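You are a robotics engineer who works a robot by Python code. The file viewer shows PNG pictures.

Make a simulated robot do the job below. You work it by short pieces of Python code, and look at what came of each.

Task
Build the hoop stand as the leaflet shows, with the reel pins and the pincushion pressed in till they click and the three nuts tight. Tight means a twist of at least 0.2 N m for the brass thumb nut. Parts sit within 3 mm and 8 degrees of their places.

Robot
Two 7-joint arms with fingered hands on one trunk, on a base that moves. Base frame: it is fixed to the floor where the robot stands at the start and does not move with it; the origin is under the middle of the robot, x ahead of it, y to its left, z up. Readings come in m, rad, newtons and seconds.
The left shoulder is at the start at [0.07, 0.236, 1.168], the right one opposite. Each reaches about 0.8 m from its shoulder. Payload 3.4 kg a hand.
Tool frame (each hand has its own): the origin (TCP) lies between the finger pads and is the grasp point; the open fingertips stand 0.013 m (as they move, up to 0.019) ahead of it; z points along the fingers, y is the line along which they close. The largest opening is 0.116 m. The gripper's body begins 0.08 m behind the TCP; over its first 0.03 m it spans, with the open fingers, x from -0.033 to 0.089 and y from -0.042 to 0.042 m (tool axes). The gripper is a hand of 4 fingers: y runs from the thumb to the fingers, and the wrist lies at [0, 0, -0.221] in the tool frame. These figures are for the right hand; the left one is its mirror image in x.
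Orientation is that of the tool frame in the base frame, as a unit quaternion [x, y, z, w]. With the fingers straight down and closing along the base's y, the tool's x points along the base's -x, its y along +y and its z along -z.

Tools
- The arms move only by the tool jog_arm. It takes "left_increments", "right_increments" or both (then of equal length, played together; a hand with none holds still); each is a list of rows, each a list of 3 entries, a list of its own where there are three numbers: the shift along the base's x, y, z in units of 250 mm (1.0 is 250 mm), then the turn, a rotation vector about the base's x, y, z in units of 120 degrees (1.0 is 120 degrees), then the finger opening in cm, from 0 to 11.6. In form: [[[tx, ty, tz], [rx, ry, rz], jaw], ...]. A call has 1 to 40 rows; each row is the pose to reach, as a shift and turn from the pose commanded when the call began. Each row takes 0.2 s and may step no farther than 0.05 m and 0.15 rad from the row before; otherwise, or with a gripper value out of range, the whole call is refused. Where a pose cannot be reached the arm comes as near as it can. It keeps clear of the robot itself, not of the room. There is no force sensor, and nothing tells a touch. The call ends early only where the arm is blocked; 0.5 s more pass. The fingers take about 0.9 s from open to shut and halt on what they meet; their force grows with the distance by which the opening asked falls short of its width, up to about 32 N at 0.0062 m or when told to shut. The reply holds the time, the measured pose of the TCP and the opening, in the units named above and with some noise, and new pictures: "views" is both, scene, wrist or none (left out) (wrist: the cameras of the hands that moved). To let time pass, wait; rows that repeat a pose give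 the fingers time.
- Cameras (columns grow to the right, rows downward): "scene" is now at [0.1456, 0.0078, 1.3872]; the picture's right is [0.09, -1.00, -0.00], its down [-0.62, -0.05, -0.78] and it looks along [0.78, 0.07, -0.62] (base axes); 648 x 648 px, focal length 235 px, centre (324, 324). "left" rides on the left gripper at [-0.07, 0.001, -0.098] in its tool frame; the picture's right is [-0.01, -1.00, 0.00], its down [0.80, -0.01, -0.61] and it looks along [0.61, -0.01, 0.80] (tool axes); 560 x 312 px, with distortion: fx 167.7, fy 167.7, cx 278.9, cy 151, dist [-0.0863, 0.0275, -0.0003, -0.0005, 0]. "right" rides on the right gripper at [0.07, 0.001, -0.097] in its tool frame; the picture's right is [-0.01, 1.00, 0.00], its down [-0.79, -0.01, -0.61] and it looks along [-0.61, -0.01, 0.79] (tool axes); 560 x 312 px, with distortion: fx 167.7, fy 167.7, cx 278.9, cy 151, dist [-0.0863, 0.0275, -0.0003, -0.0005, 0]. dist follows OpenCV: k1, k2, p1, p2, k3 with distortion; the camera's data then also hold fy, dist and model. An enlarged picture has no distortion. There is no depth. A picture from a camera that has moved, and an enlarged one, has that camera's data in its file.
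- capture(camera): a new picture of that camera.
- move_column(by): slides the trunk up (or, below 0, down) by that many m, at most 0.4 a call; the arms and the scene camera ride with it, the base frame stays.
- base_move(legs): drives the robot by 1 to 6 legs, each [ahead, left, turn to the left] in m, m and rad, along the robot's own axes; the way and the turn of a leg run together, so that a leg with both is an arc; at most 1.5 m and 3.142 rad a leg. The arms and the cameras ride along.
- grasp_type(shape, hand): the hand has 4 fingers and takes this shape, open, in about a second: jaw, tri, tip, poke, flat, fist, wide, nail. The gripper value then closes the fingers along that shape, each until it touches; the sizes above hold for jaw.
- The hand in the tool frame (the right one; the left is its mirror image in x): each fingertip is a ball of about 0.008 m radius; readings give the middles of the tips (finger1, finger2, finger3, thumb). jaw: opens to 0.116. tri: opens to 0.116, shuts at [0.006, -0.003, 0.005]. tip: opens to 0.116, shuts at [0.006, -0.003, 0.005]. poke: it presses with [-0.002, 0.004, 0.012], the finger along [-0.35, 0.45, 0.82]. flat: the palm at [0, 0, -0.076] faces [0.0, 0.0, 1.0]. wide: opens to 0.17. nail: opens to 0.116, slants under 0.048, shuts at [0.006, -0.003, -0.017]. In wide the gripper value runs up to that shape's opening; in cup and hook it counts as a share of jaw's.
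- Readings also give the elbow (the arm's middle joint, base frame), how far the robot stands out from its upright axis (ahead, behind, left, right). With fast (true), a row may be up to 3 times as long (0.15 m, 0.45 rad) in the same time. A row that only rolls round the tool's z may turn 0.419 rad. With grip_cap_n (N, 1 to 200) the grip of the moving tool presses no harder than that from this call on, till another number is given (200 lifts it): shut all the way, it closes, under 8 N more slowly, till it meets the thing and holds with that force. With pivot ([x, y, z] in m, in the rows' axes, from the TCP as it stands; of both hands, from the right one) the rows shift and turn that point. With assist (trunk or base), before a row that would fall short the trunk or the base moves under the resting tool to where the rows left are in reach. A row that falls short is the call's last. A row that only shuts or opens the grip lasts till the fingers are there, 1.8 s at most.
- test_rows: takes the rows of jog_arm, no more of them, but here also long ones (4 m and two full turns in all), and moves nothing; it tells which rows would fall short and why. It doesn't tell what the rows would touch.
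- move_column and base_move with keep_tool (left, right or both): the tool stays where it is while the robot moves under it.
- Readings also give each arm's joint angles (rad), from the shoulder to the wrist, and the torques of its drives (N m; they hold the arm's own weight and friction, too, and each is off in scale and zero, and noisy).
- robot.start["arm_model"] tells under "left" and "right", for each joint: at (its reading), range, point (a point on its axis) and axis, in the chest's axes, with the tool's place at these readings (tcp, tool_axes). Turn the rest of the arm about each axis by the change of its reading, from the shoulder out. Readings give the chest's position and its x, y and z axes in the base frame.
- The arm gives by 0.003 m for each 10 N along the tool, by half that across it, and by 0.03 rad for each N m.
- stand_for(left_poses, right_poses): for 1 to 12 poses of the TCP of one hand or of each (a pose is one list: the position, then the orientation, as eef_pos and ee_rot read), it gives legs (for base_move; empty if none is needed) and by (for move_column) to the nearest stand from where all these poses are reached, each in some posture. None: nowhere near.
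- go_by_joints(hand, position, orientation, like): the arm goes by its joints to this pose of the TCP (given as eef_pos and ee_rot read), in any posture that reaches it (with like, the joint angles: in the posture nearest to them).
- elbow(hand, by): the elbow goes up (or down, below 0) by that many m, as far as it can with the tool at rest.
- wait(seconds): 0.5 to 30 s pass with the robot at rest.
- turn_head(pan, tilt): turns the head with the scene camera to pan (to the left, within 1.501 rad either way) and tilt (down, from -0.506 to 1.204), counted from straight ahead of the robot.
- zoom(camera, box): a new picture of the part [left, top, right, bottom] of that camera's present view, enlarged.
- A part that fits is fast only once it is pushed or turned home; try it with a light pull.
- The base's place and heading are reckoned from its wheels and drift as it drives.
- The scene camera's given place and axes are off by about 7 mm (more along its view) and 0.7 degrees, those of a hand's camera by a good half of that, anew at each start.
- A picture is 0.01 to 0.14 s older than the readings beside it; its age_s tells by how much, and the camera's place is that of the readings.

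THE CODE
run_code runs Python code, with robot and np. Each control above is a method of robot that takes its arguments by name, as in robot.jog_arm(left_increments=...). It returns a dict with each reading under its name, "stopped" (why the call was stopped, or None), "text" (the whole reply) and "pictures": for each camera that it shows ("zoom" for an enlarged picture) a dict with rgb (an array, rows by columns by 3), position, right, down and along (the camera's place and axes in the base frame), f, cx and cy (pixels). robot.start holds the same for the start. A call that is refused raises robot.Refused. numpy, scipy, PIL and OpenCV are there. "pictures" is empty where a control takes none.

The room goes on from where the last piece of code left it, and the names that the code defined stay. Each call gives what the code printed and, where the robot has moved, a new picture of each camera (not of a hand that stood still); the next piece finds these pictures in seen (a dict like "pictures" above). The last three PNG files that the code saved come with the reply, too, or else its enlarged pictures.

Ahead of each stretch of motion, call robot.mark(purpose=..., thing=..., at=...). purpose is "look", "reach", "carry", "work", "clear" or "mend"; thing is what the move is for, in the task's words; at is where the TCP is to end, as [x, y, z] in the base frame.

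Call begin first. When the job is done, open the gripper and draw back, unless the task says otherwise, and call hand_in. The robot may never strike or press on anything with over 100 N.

Request:
begin()

```text
The code runs in /workdir/runs/start0.
time_s: 0.0
left_eef_pos: [0.5216, 0.1942, 1.0143]
left_ee_rot: [-0.001, 1.0, 0.0, -0.001]
left_gripper_width: 0.1157
left_shape: jaw
left_fingertips: [[-0.0187, 0.0661, 0.005], [0.0192, 0.0663, 0.005], [0.0185, -0.0662, 0.0051], [-0.0194, -0.0664, 0.0052]]
left_joint angles: [1.447, 0.679, -1.189, 1.534, -1.684, 1.869, -0.752]
left_joint torques: [13.07, 1.53, 6.39, 0.79, -0.07, 0.06, -0.09]
left_elbow: [0.2987, 0.3868, 1.1502]
right_eef_pos: [0.3612, -0.1965, 1.1167]
right_ee_rot: [-0.001, 1.0, 0.002, -0.001]
right_gripper_width: 0.116
right_shape: jaw
right_fingertips: [[0.0195, 0.0663, 0.005], [-0.0184, 0.0654, 0.0052], [-0.0189, -0.0654, 0.005], [0.0189, -0.0659, 0.005]]
right_joint angles: [-0.141, 2.496, 0.546, 2.101, -0.642, 1.33, 2.32]
right_joint torques: [6.16, 2.3, 3.43, -4.63, 0.02, 0.01, 0.01]
right_elbow: [0.1253, -0.3898, 1.3911]
trunk travel left (down, up): [-0.675, 0.265]
robot x, y, heading: [-0.0009, -0.0003, -0.003]
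stands out: [0.617, 0.263, 0.462, 0.463]
chest position: [0.0038, 0.0001, 1.1679]
chest axes: [[1.0, 0.0, -0.0025], [0.0, 1.0, 0.0], [0.0025, 0.0, 1.0]]
head pan, tilt: [0.086, 0.67]
at 0 s; pictures: scene, right, left
```

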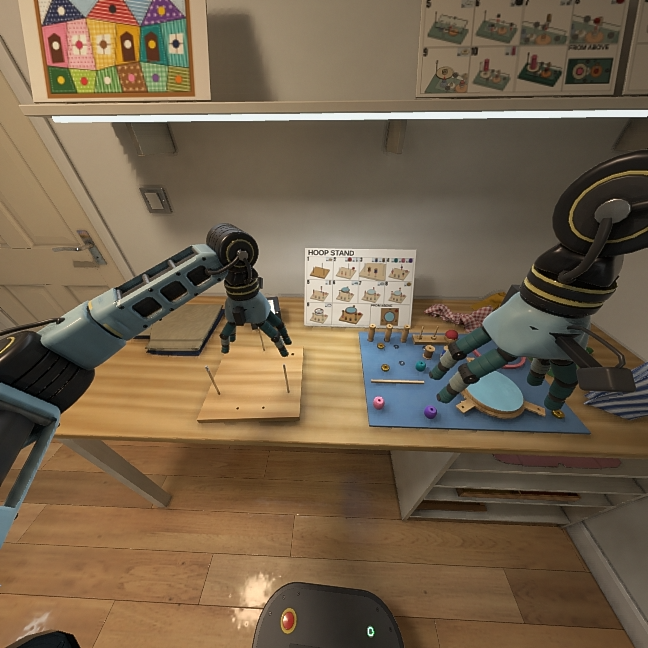

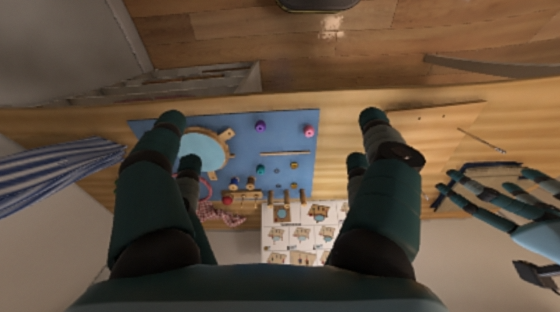

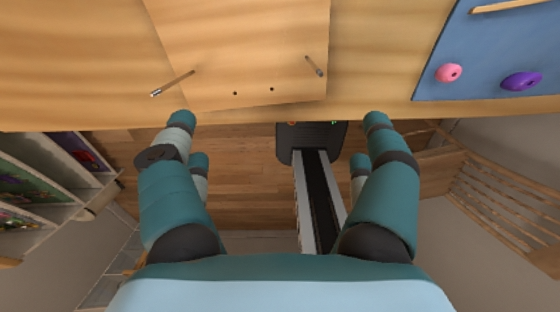

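```python
from PIL import Image
import cv2, json
def sv(p,name,scale=1):
    im=Image.fromarray(np.asarray(p['rgb']).astype(np.uint8))
    if scale!=1: im=im.resize((int(im.width*scale),int(im.height*scale)),Image.LANCZOS)
    im.save(name)
z=robot.zoom(camera='scene',box=[300,232,420,352]); print(z['text']); sv(z['pictures']['zoom'],'a.png',1.6)
z2=robot.zoom(camera='scene',box=[350,310,480,440]); sv(z2['pictures']['zoom'],'b.png',1.6)
z3=robot.zoom(camera='scene',box=[185,310,315,440]); sv(z3['pictures']['zoom'],'c.png',1.6)
print(robot.start.keys()); print(robot.start['arm_model'])
print({k:v for k,v in z['pictures']['zoom'].items() if k!='rgb'})
```

```text
5.40 times; it has an f, cx and cy of its own
dict_keys(['stopped', 'text', 'time_s', 'left_eef_pos', 'left_ee_rot', 'left_gripper_width', 'left_shape', 'left_fingertips', 'left_joint angles', 'left_joint torques', 'left_elbow', 'right_eef_pos', 'right_ee_rot', 'right_gripper_width', 'right_shape', 'right_fingertips', 'right_joint angles', 'right_joint torques', 'right_elbow', 'trunk travel left (down, up)', 'robot x, y, heading', 'stands out', 'chest position', 'chest axes', 'head pan, tilt', 'pictures', 'arm_model'])
{'left': {'at': [1.44653, 0.67858, -1.18805, 1.5338, -1.68477, 1.86907, -0.75154], 'range': [[-1.15192, 2.96706], [-0.40143, 2.56563], [-2.56563, 2.56563], [0.03491, 2.51327], [-2.86234, 2.86234], [-2.00713, 2.00713], [-3.00197, 3.00197]], 'point': [[0.0671, 0.1692, 0.0003], [0.0671, 0.2361, 0.0003], [0.1305, 0.2876, -0.0075], [0.2963, 0.3871, -0.017], [0.381, 0.338, 0.0087], [0.5155, 0.1938, 0.0699], [0.5157, 0.1939, 0.0149]], 'axis': [[0.0, -1.0, 0.0], [0.1215, 0.0, 0.9926], [-0.7727, -0.6277, 0.0946], [0.12, -0.2908, -0.9492], [-0.6515, 0.6984, -0.2963], [0.7306, 0.6828, 0.0029], [-0.0038, -0.0002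, 1.0]], 'slides': [False, False, False, False, False, False, False], 'tcp': [0.5163, 0.1939, -0.1515], 'tool_axes': [[-1.0, -0.0001, -0.0038], [-0.0001, 1.0, 0.0002], [0.0038, 0.0002, -1.0]]}, 'right': {'at': [-0.14067, 2.49652, 0.54559, 2.10068, -0.64211, 1.33012, 2.31972], 'range': [[-1.15192, 2.96706], [-0.40143, 2.56563], [-2.56563, 2.56563], [0.03491, 2.51327], [-2.86234, 2.86234], [-2.00713, 2.00713], [-3.00197, 3.00197]], 'point': [[0.0671, -0.1692, 0.0003], [0.0671, -0.2361, 0.0003], [0.0761, -0.2854, 0.0652], [0.1227, -0.3886, 0.2222], [0.2074, -0.3332, 0.2217], [0.3544, -0.1967, 0.1732], [0.3546, -0.1966, 0.1182]], 'axis': [[0.0, -1.0, 0.0], [-0.9905, 0.0, 0.1378], [0.1101, -0.6012, 0.7915], [-0.4432, 0.6831, 0.5805], [0.712, 0.6616, -0.235], [-0.6811, 0.7322, -0.002], [0.0038, 0.0009, -1.0]], 'slides': [False, False, False, False, False, False, False], 'tcp': [0.3552, -0.1965, -0.0482], 'tool_axes': [[-1.0, -0.0002, -0.0038], [-0.0003, 1.0, 0.0009], [0.0038, 0.0009, -1.0]]}}
{'position': array([0.1456, 0.0078, 1.3872]), 'right': array([ 8.500e-02, -9.964e-01, -2.000e-04]), 'down': array([-0.6203, -0.0527, -0.7826]), 'along': array([ 0.7798,  0.0666, -0.6225]), 'f': 1270.4, 'cx': 129.6, 'cy': 496.8, 'age_s': 0.043}
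at 0 s; pictures: a.png, b.png, c.png
```

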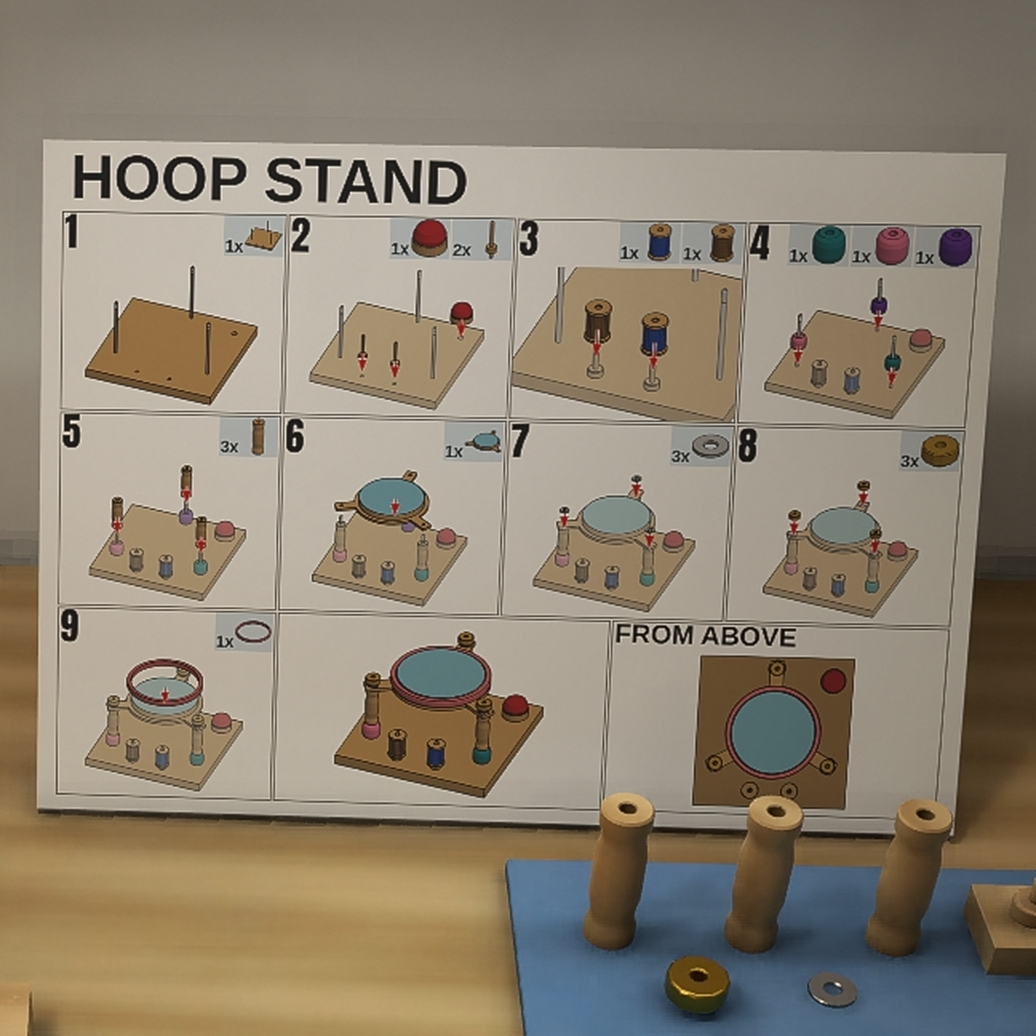

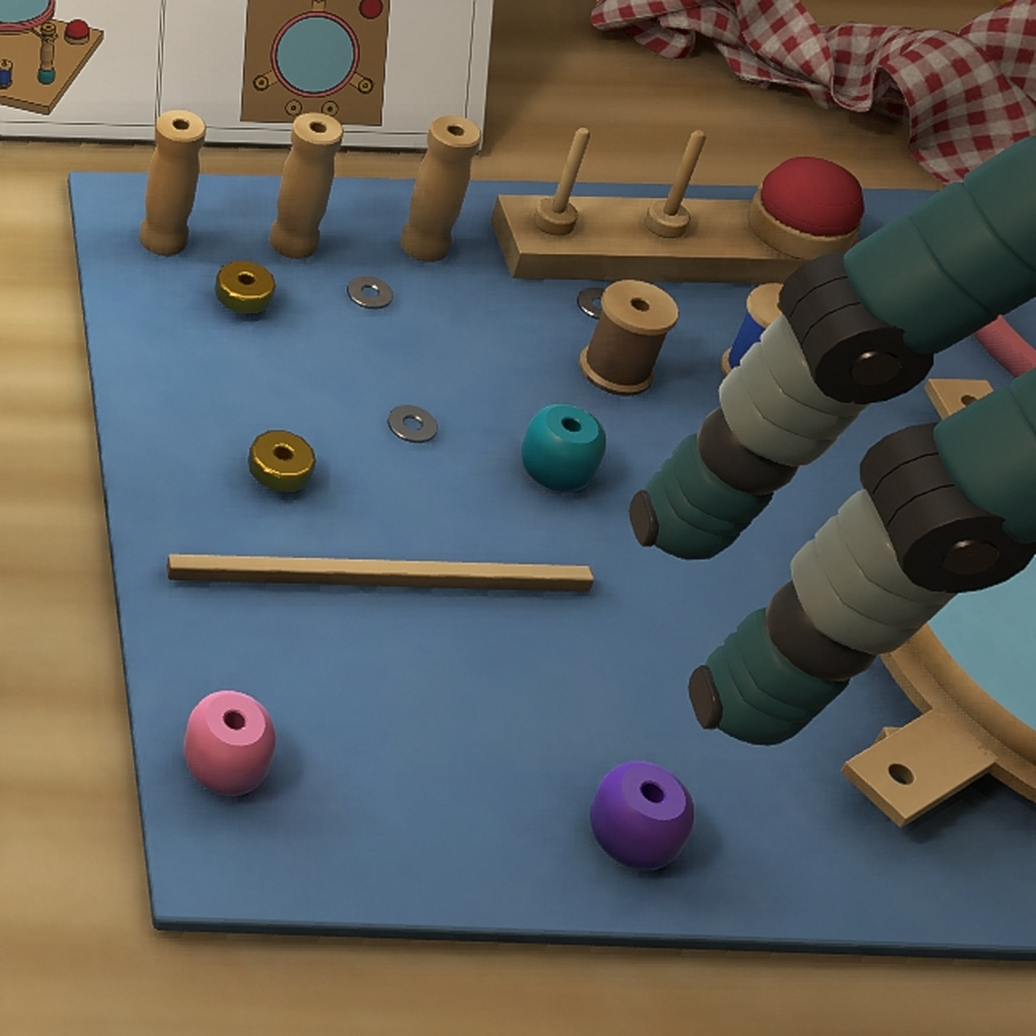

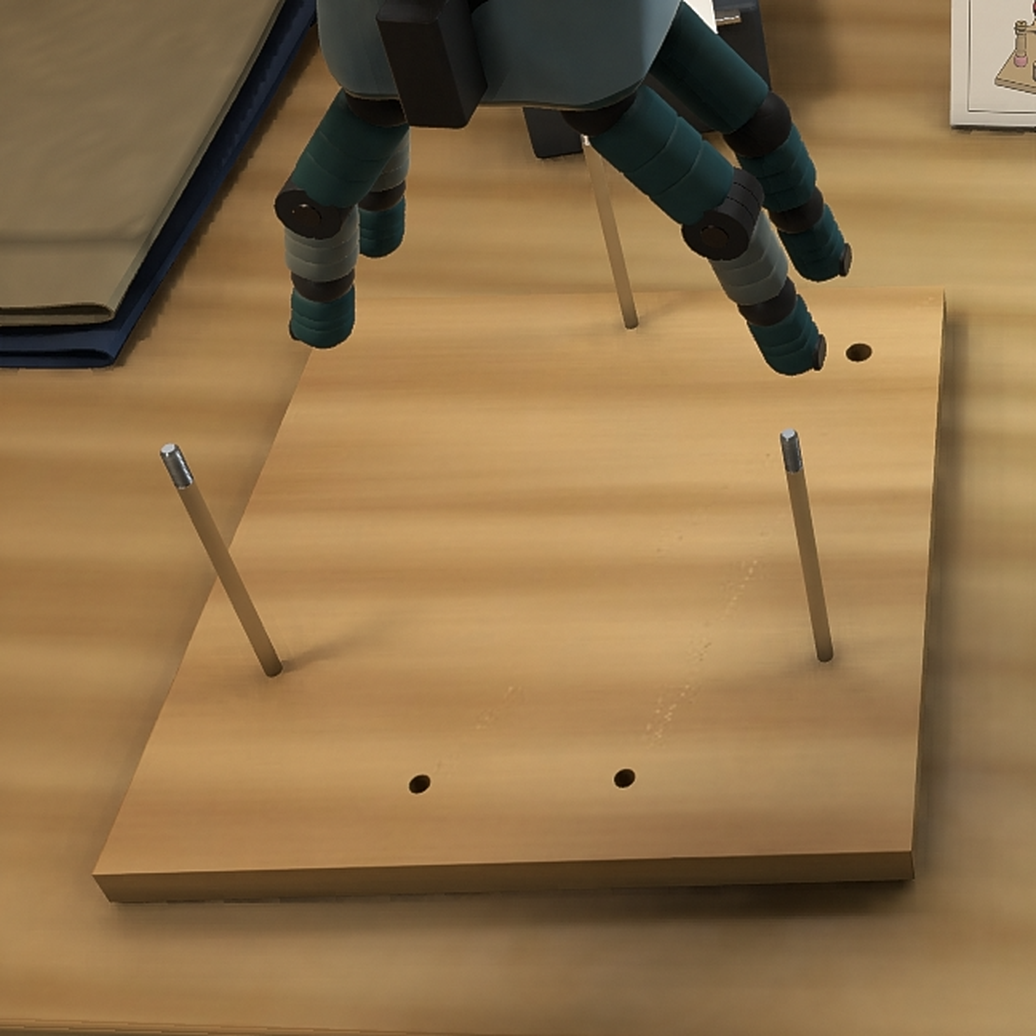

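```python
def Z(box,name=None,cam='scene',scale=1.6):
    z=robot.zoom(camera=cam,box=[int(round(b)) for b in box])['pictures']['zoom']
    if name: sv(z,name,scale)
    return z
Z([303,252,363,312],'a.png'); Z([358,252,418,312],'b.png'); Z([330,290,415,335],'c.png')
```

```text
at 0 s; pictures: a.png, b.png, c.png
```

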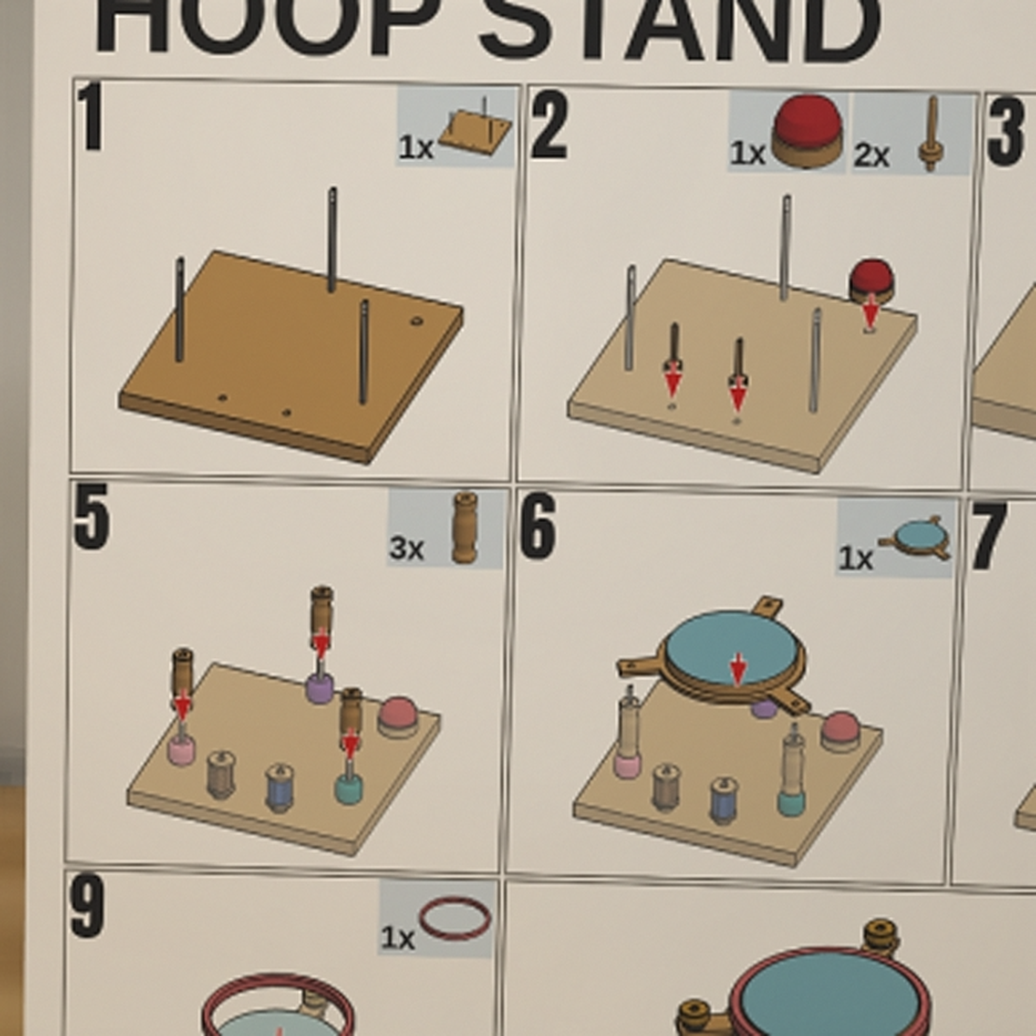

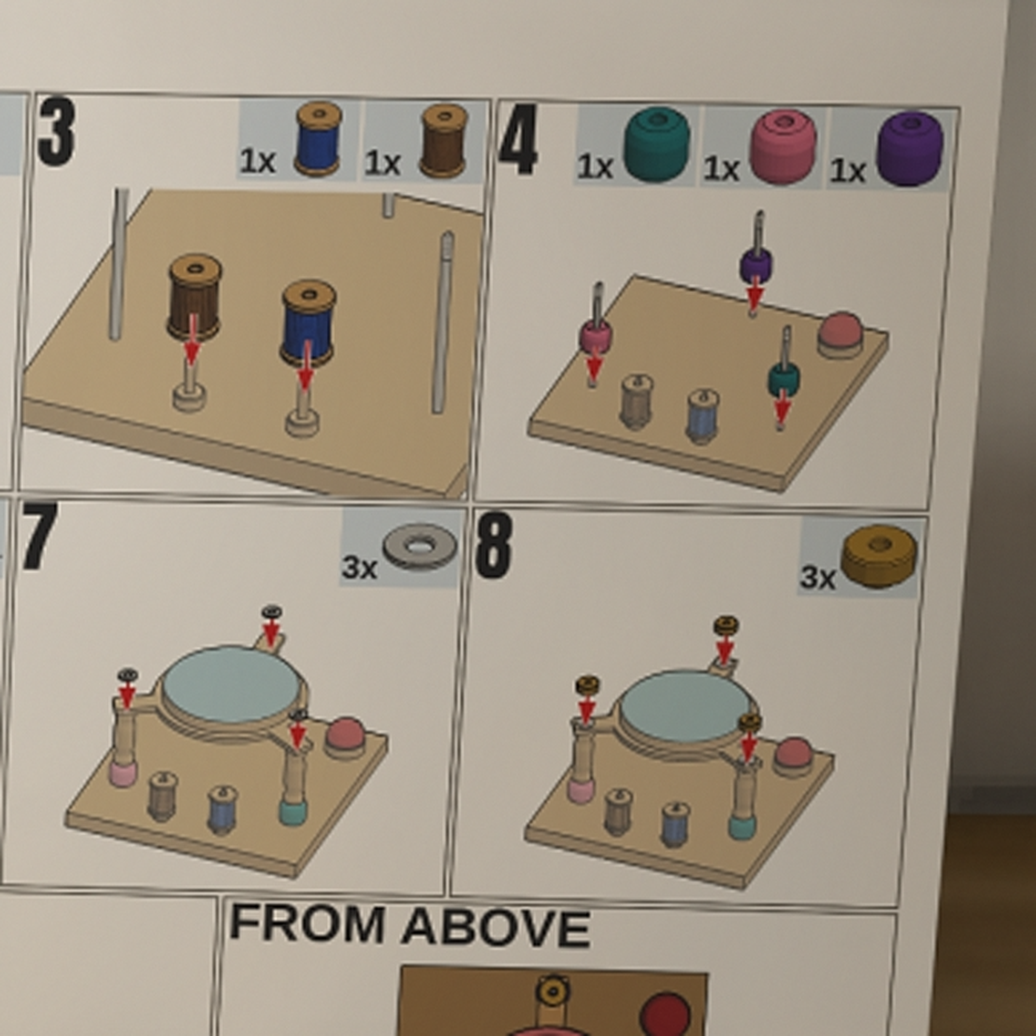

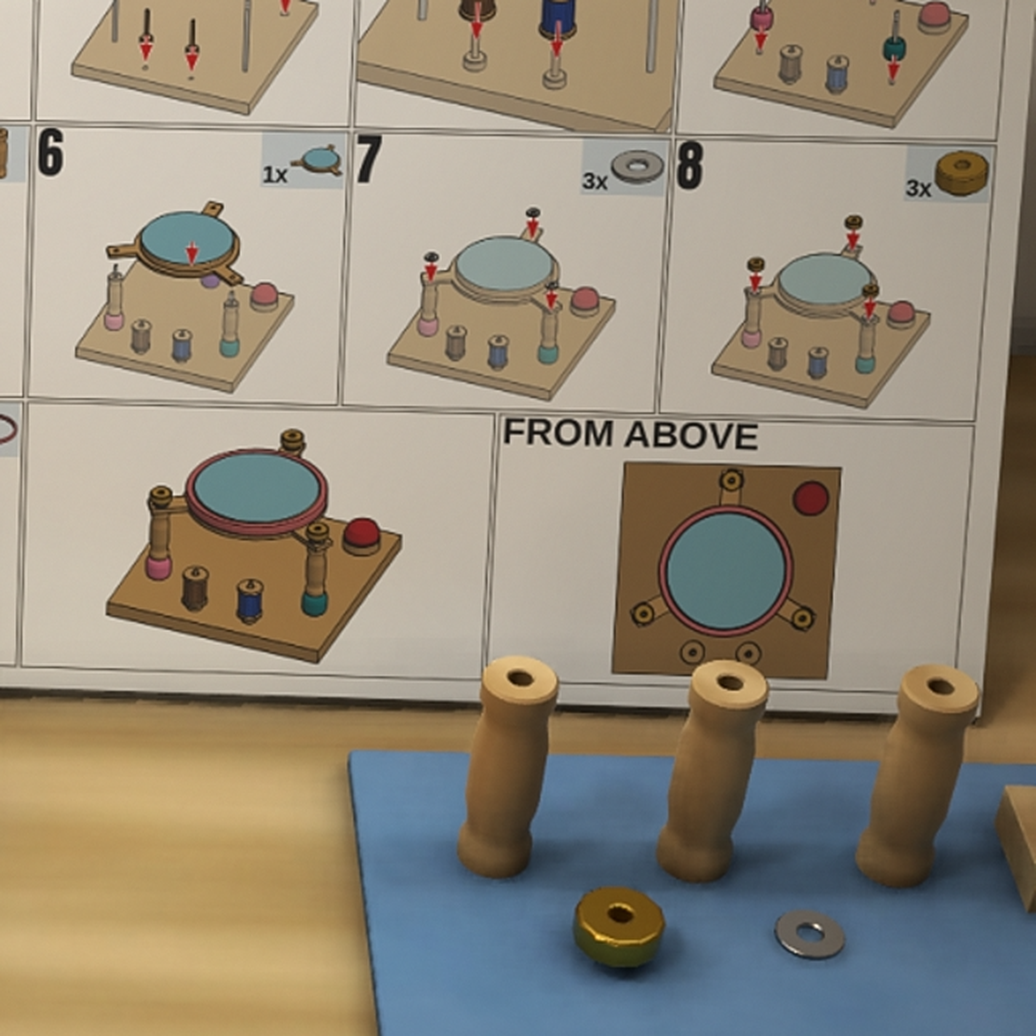

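```python
Z([440,310,600,450],'a.png'); Z([120,90,330,230],'b.png',cam='right',scale=2); Z([410,0,648,110],'c.png')
```

```text
at 0 s; pictures: a.png, b.png, c.png
```

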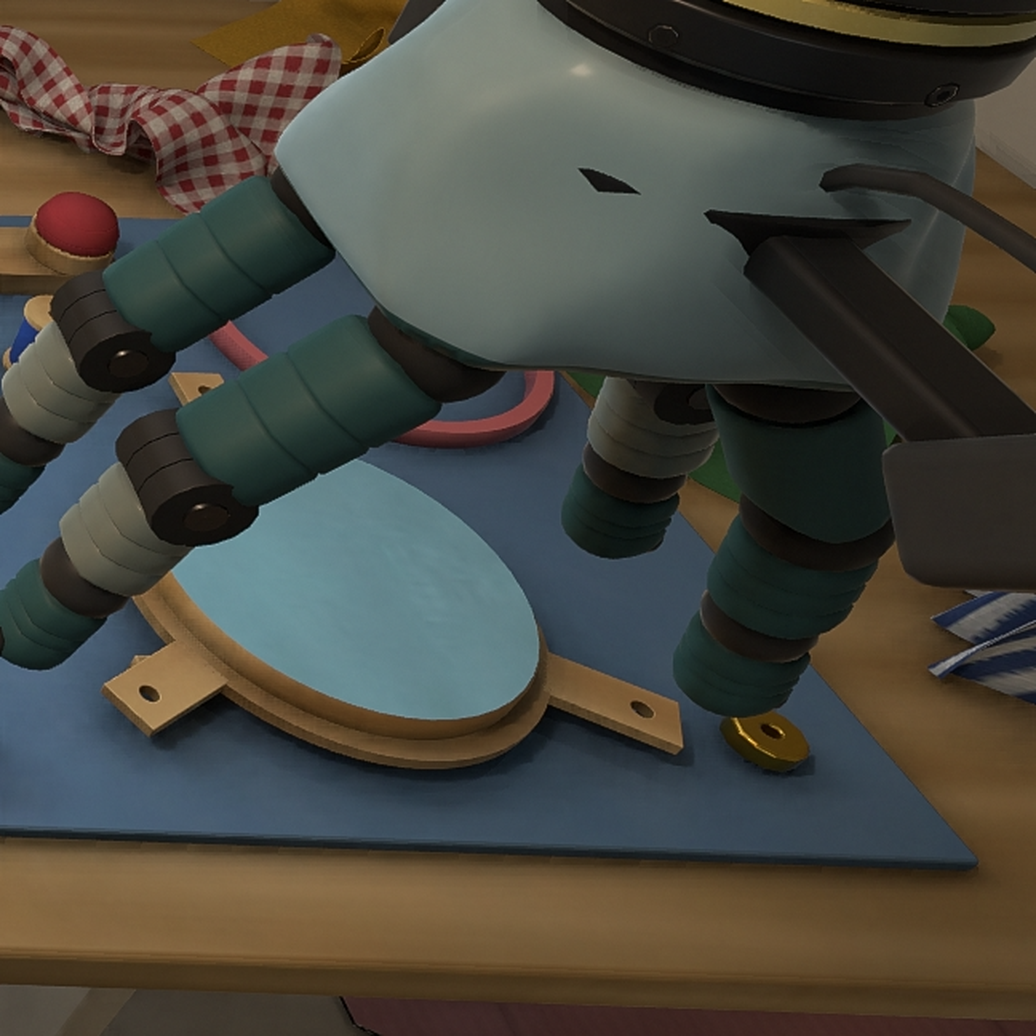

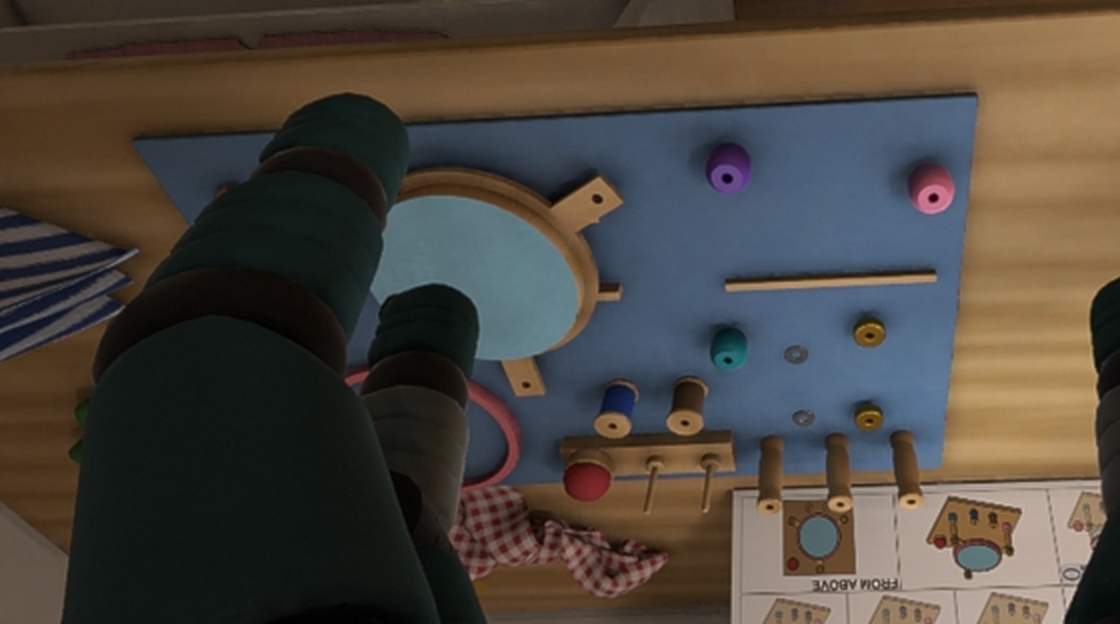

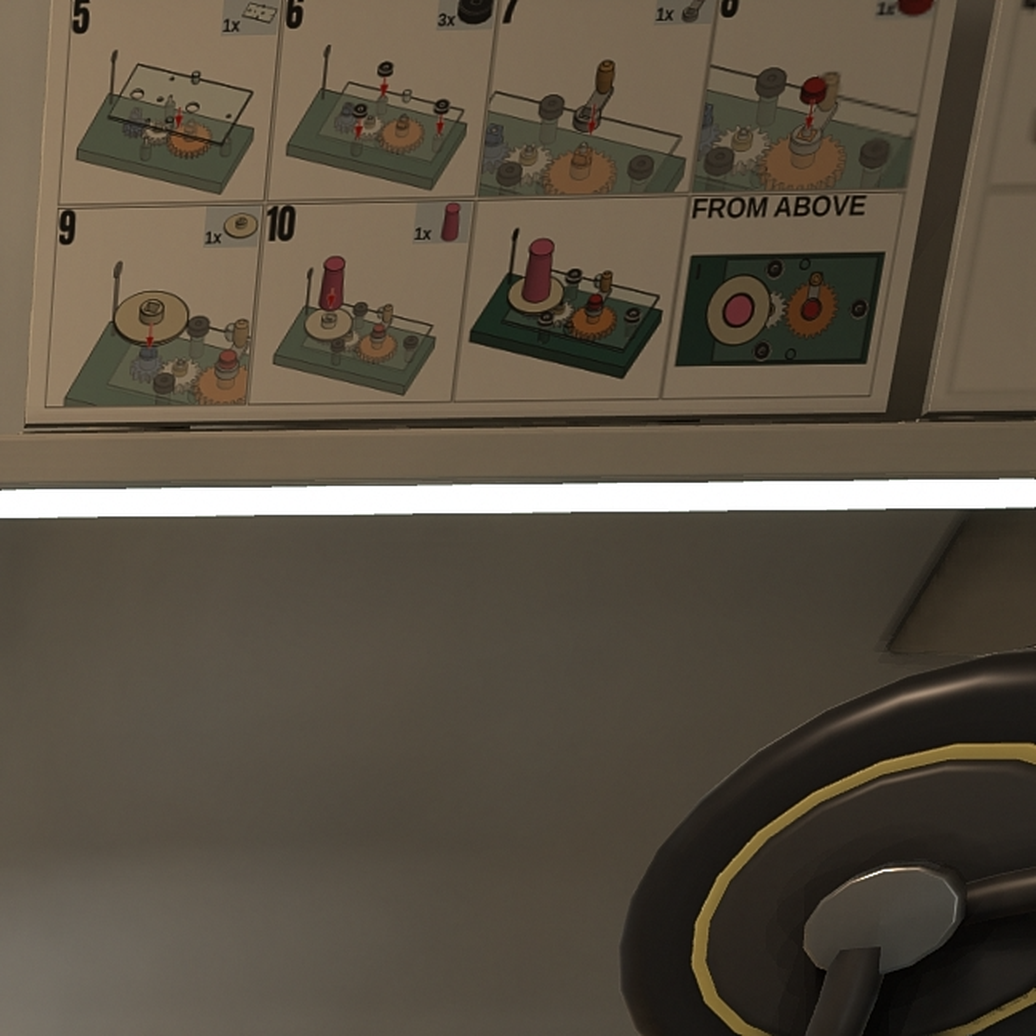

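```python
from scipy.spatial.transform import Rotation as Rot
def ray(p,u,v):
    d=np.array(p['right'])*(u-p['cx'])/p['f']+np.array(p['down'])*(v-p['cy'])/p['f']+np.array(p['along'])
    return np.array(p['position']),d/np.linalg.norm(d)
def proj(p,X):
    d=np.array(X)-np.array(p['position']); z=d@np.array(p['along'])
    return np.array([p['cx']+p['f']*(d@np.array(p['right']))/z,p['cy']+p['f']*(d@np.array(p['down']))/z])
def onz(p,u,v,z):
    o,d=ray(p,u,v); return o+d*(z-o[2])/d[2]
def tri(rs):
    A=np.zeros((3,3));b=np.zeros(3)
    for o,d in rs:
        M=np.eye(3)-np.outer(d,d);A+=M;b+=M@o
    X=np.linalg.solve(A,b)
    return X,[float(np.linalg.norm((np.eye(3)-np.outer(d,d))@(X-o))) for o,d in rs]
np.set_printoptions(precision=4,suppress=True,linewidth=150)
L0=Z([130,20,350,143],'a.png',cam='left',scale=2)
L1=Z([400,0,560,110],'b.png',cam='left',scale=2)
R0=Z([400,85,540,175],'c.png',cam='right',scale=2)
for p in (L0,L1,R0): print(p['rgb'].shape,{k:v for k,v in p.items() if k!='rgb'})
print({k:v for k,v in robot.start['pictures']['right'].items() if k!='rgb'})
```

```text
(312, 560, 3) {'position': array([0.592 , 0.1947, 1.1113]), 'right': array([ 0.0081, -1.    ,  0.001 ]), 'down': array([-0.7942, -0.0058,  0.6076]), 'along': array([-0.6076, -0.0057, -0.7942]), 'f': 396.0, 'cx': 379.0, 'cy': 330.8, 'age_s': 0.042}
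(312, 560, 3) {'position': array([0.592 , 0.1947, 1.1113]), 'right': array([ 0.0081, -1.    ,  0.001 ]), 'down': array([-0.7942, -0.0058,  0.6076]), 'along': array([-0.6076, -0.0057, -0.7942]), 'f': 434.2, 'cx': -254.1, 'cy': 418.9, 'age_s': 0.042}
(312, 560, 3) {'position': array([ 0.2913, -0.1947,  1.2159]), 'right': array([0.008, 1.   , 0.001]), 'down': array([ 0.7964, -0.0069,  0.6047]), 'along': array([ 0.6047, -0.0041, -0.7964]), 'f': 541.4, 'cx': -362.3, 'cy': 228.4, 'age_s': 0.035}
{'position': array([ 0.2913, -0.1947,  1.2159]), 'right': array([0.008, 1.   , 0.001]), 'down': array([ 0.7964, -0.0069,  0.6047]), 'along': array([ 0.6047, -0.0041, -0.7964]), 'f': 167.7, 'cx': 278.9, 'cy': 151.0, 'fy': 167.7, 'dist': array([-0.0863,  0.0275, -0.0003, -0.0005,  0.    ]), 'model': 'radial', 'age_s': 0.035}
at 0 s; pictures: a.png, b.png, c.png
```

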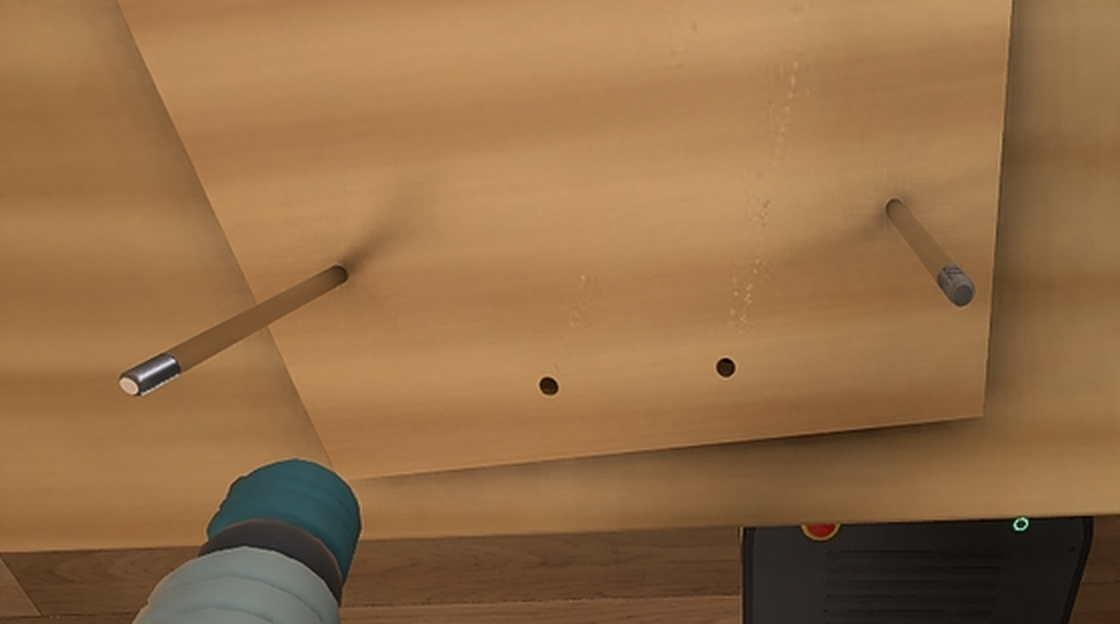

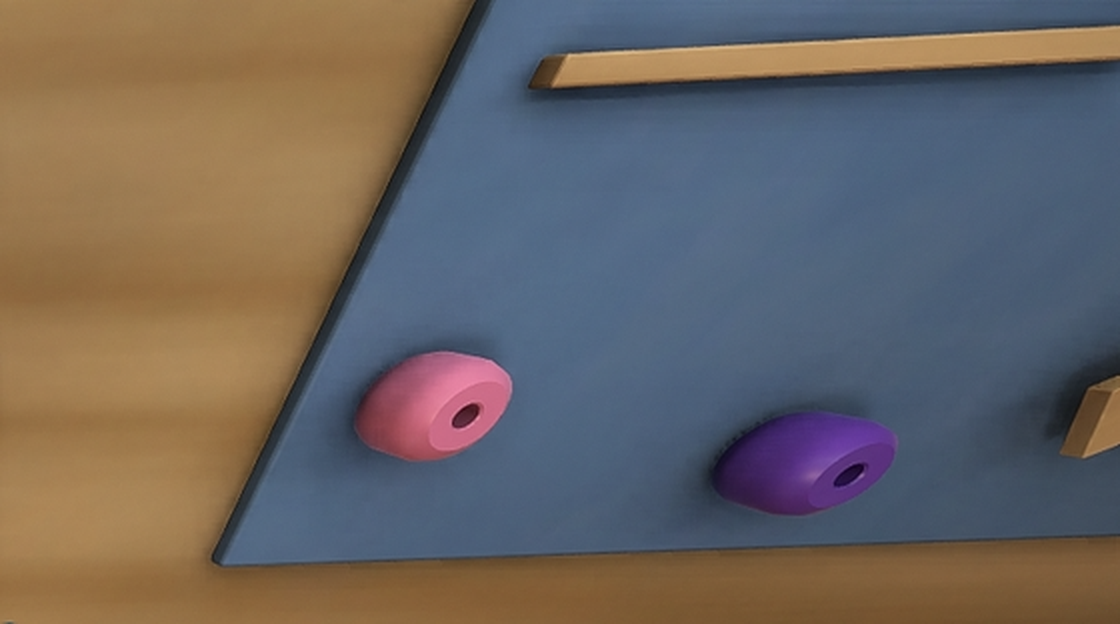

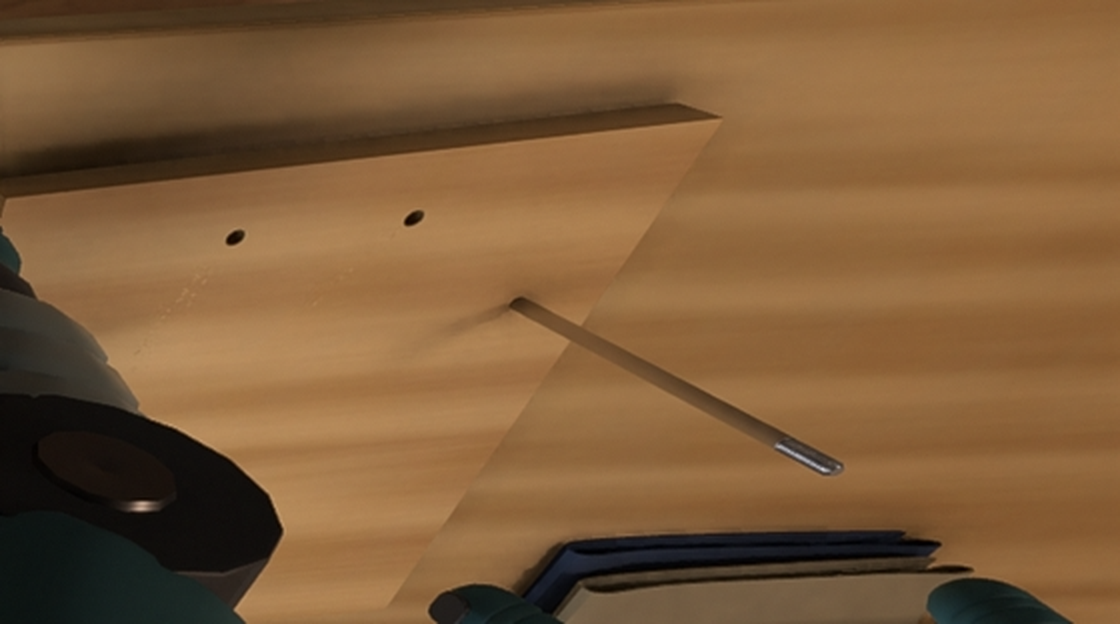

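```python
S_b=z3['pictures']['zoom']; S_m=z2['pictures']['zoom']
R1=Z([120,90,330,230],cam='right')
def r(p,u,v,s): return ray(p,u/s,v/s)
pts={
'holeL':[r(S_b,419.5,783.5,1.6),r(L0,548.5,386,2),r(R0,414,218,2)],
'holeR':[r(S_b,624.5,778,1.6),r(L0,725.5,367.5,2),r(R0,235,237.5,2)],
'tipL':[r(S_b,168.5,450,1.6),r(L0,128,385,2),r(R0,835,469,2)],
'tipR':[r(S_b,789,435,1.6),r(L0,962,294,2)],
'baseL':[r(S_b,275,671,1.6),r(L0,340,273,2),r(R0,517,303,2)],
'baseR':[r(S_b,825,656,1.6),r(L0,893,206,2)],
'cornerR':[r(S_b,912,851,1.6),r(L0,984,416,2),r(R0,5,198,2)],
'cornerL':[r(S_b,93,876,1.6),r(R0,722,118,2)],
'cornerLb':[r(S_b,110,902,1.6),r(R0,678,103,2)],
'pink':[r(S_m,234,720,1.6),r(L1,466,415.5,2),r(R1,932.5,197.5,2)],
'purple':[r(S_m,652,792,1.6),r(L1,849,474.5,2),r(R1,727,178.5,2)],
'matc':[r(S_m,153,917,1.6),r(L1,222,565,2),r(R1,977,97,2)],
'teal':[r(S_m,570,425,1.6),r(R1,729,357,2)],
'sp1':[r(S_m,181,124,1.6),r(R1,910,501,2)],
'sp2':[r(S_m,318,127,1.6),r(R1,840,504,2)],
'sp3':[r(S_m,456,130,1.6),r(R1,770,507,2)],
'nutA':[r(S_m,283,453,1.6),r(R1,870,335,2)],
'nutB':[r(S_m,246,278,1.6),r(R1,869,419,2)],
'wA':[r(S_m,413,423,1.6),r(R1,796,354,2)],
'wB':[r(S_m,370,292,1.6),r(R1,804,418,2)],
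'brown':[r(S_m,640,304,1.6),r(R1,684,423,2)],
'pin1':[r(S_m,583,131,1.6),r(R1,705,510,2)],
'pin2':[r(S_m,698,134,1.6),r(R1,647,512,2)],
'hoopA':[r(S_m,901,774,1.6),r(R1,598,198.5,2)],
}
for k,v in pts.items():
    X,e=tri(v); print(k,X,np.round(np.array(e)*1000,1))
```

```text
holeL [0.4882 0.2765 0.799 ] [0.9 0.8 0.5]
holeR [0.4962 0.2065 0.7994] [0.5 0.3 0.4]
tipL [0.5276 0.3472 0.919 ] [1.5 1.1 0.7]
tipR [0.5504 0.1481 0.9212] [0.6 0.6]
baseL [0.5282 0.3458 0.7992] [1.  1.1 0.2]
baseR [0.5514 0.1475 0.7999] [0.1 0.1]
cornerR [0.4778 0.1028 0.7992] [0.3 0.1 0.4]
cornerL [0.4478 0.3751 0.7956] [0.2 0.2]
cornerLb [0.4477 0.3749 0.7789] [0.2 0.2]
pink [ 0.5347 -0.1115  0.8161] [1.4 0.9 0.5]
purple [ 0.5183 -0.2475  0.817 ] [1.8 1.1 1. ]
matc [ 0.4766 -0.084   0.7873] [0.7 0.6 0.2]
teal [ 0.6729 -0.2559  0.8261] [1.9 1.9]
sp1 [ 0.8082 -0.109   0.8615] [1.1 1.1]
sp2 [ 0.808  -0.1686  0.8642] [1.1 1.1]
sp3 [ 0.8078 -0.2279  0.8668] [1. 1.]
nutA [ 0.6653 -0.1457  0.809 ] [0.9 0.9]
nutB [ 0.7683 -0.1416  0.8066] [1.9 1.9]
wA [ 0.6962 -0.2045  0.798 ] [1.1 1.1]
wB [ 0.7742 -0.1986  0.7985] [0.8 0.8]
brown [ 0.7361 -0.2965  0.8361] [0.9 0.9]
pin1 [ 0.8118 -0.2832  0.8667] [1.1 1.1]
pin2 [ 0.8136 -0.3327  0.867 ] [1.1 1.1]
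hoopA [ 0.5282 -0.3307  0.8244] [0. 0.]
at 0 s; pictures: 014_zoom.png
```

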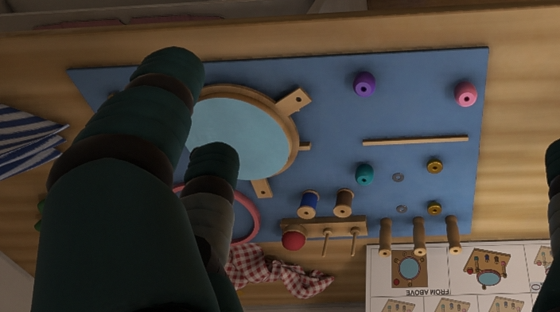

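```python
La=Z([200,100,440,300],'a.png',cam='left',scale=2)
Ra=Z([150,0,430,130],'b.png',cam='right',scale=2)
Sa=Z([200,400,620,648],'c.png')
for p in (La,Ra,Sa): print(p['f'],p['cx'],p['cy'])
S0=robot.start['pictures']['scene']
print({k:v for k,v in S0.items() if k!='rgb'})
for uv in [(100,437),(300,441),(600,452)]: print(onz(S0,*uv,0.782))
for uv in [(402,518),(565,524),(165,503)]: print(onz(S0,*uv,0.0))
```

```text
244.5 215.5 79.3
313.3 257.5 326.4
363.0 191.3 148.1
{'position': array([0.1456, 0.0078, 1.3872]), 'right': array([ 0.085 , -0.9964, -0.0002]), 'down': array([-0.6203, -0.0527, -0.7826]), 'along': array([ 0.7798,  0.0666, -0.6225]), 'f': 235.3, 'cx': 324.0, 'cy': 324.0, 'age_s': 0.043}
[0.3887 0.608  0.782 ]
[0.4224 0.0928 0.782 ]
[ 0.4585 -0.6449  0.782 ]
[ 0.4701 -0.3283  0.    ]
[ 0.5114 -1.0679 -0.    ]
[0.4309 0.805  0.    ]
at 0 s; pictures: a.png, b.png, c.png
```

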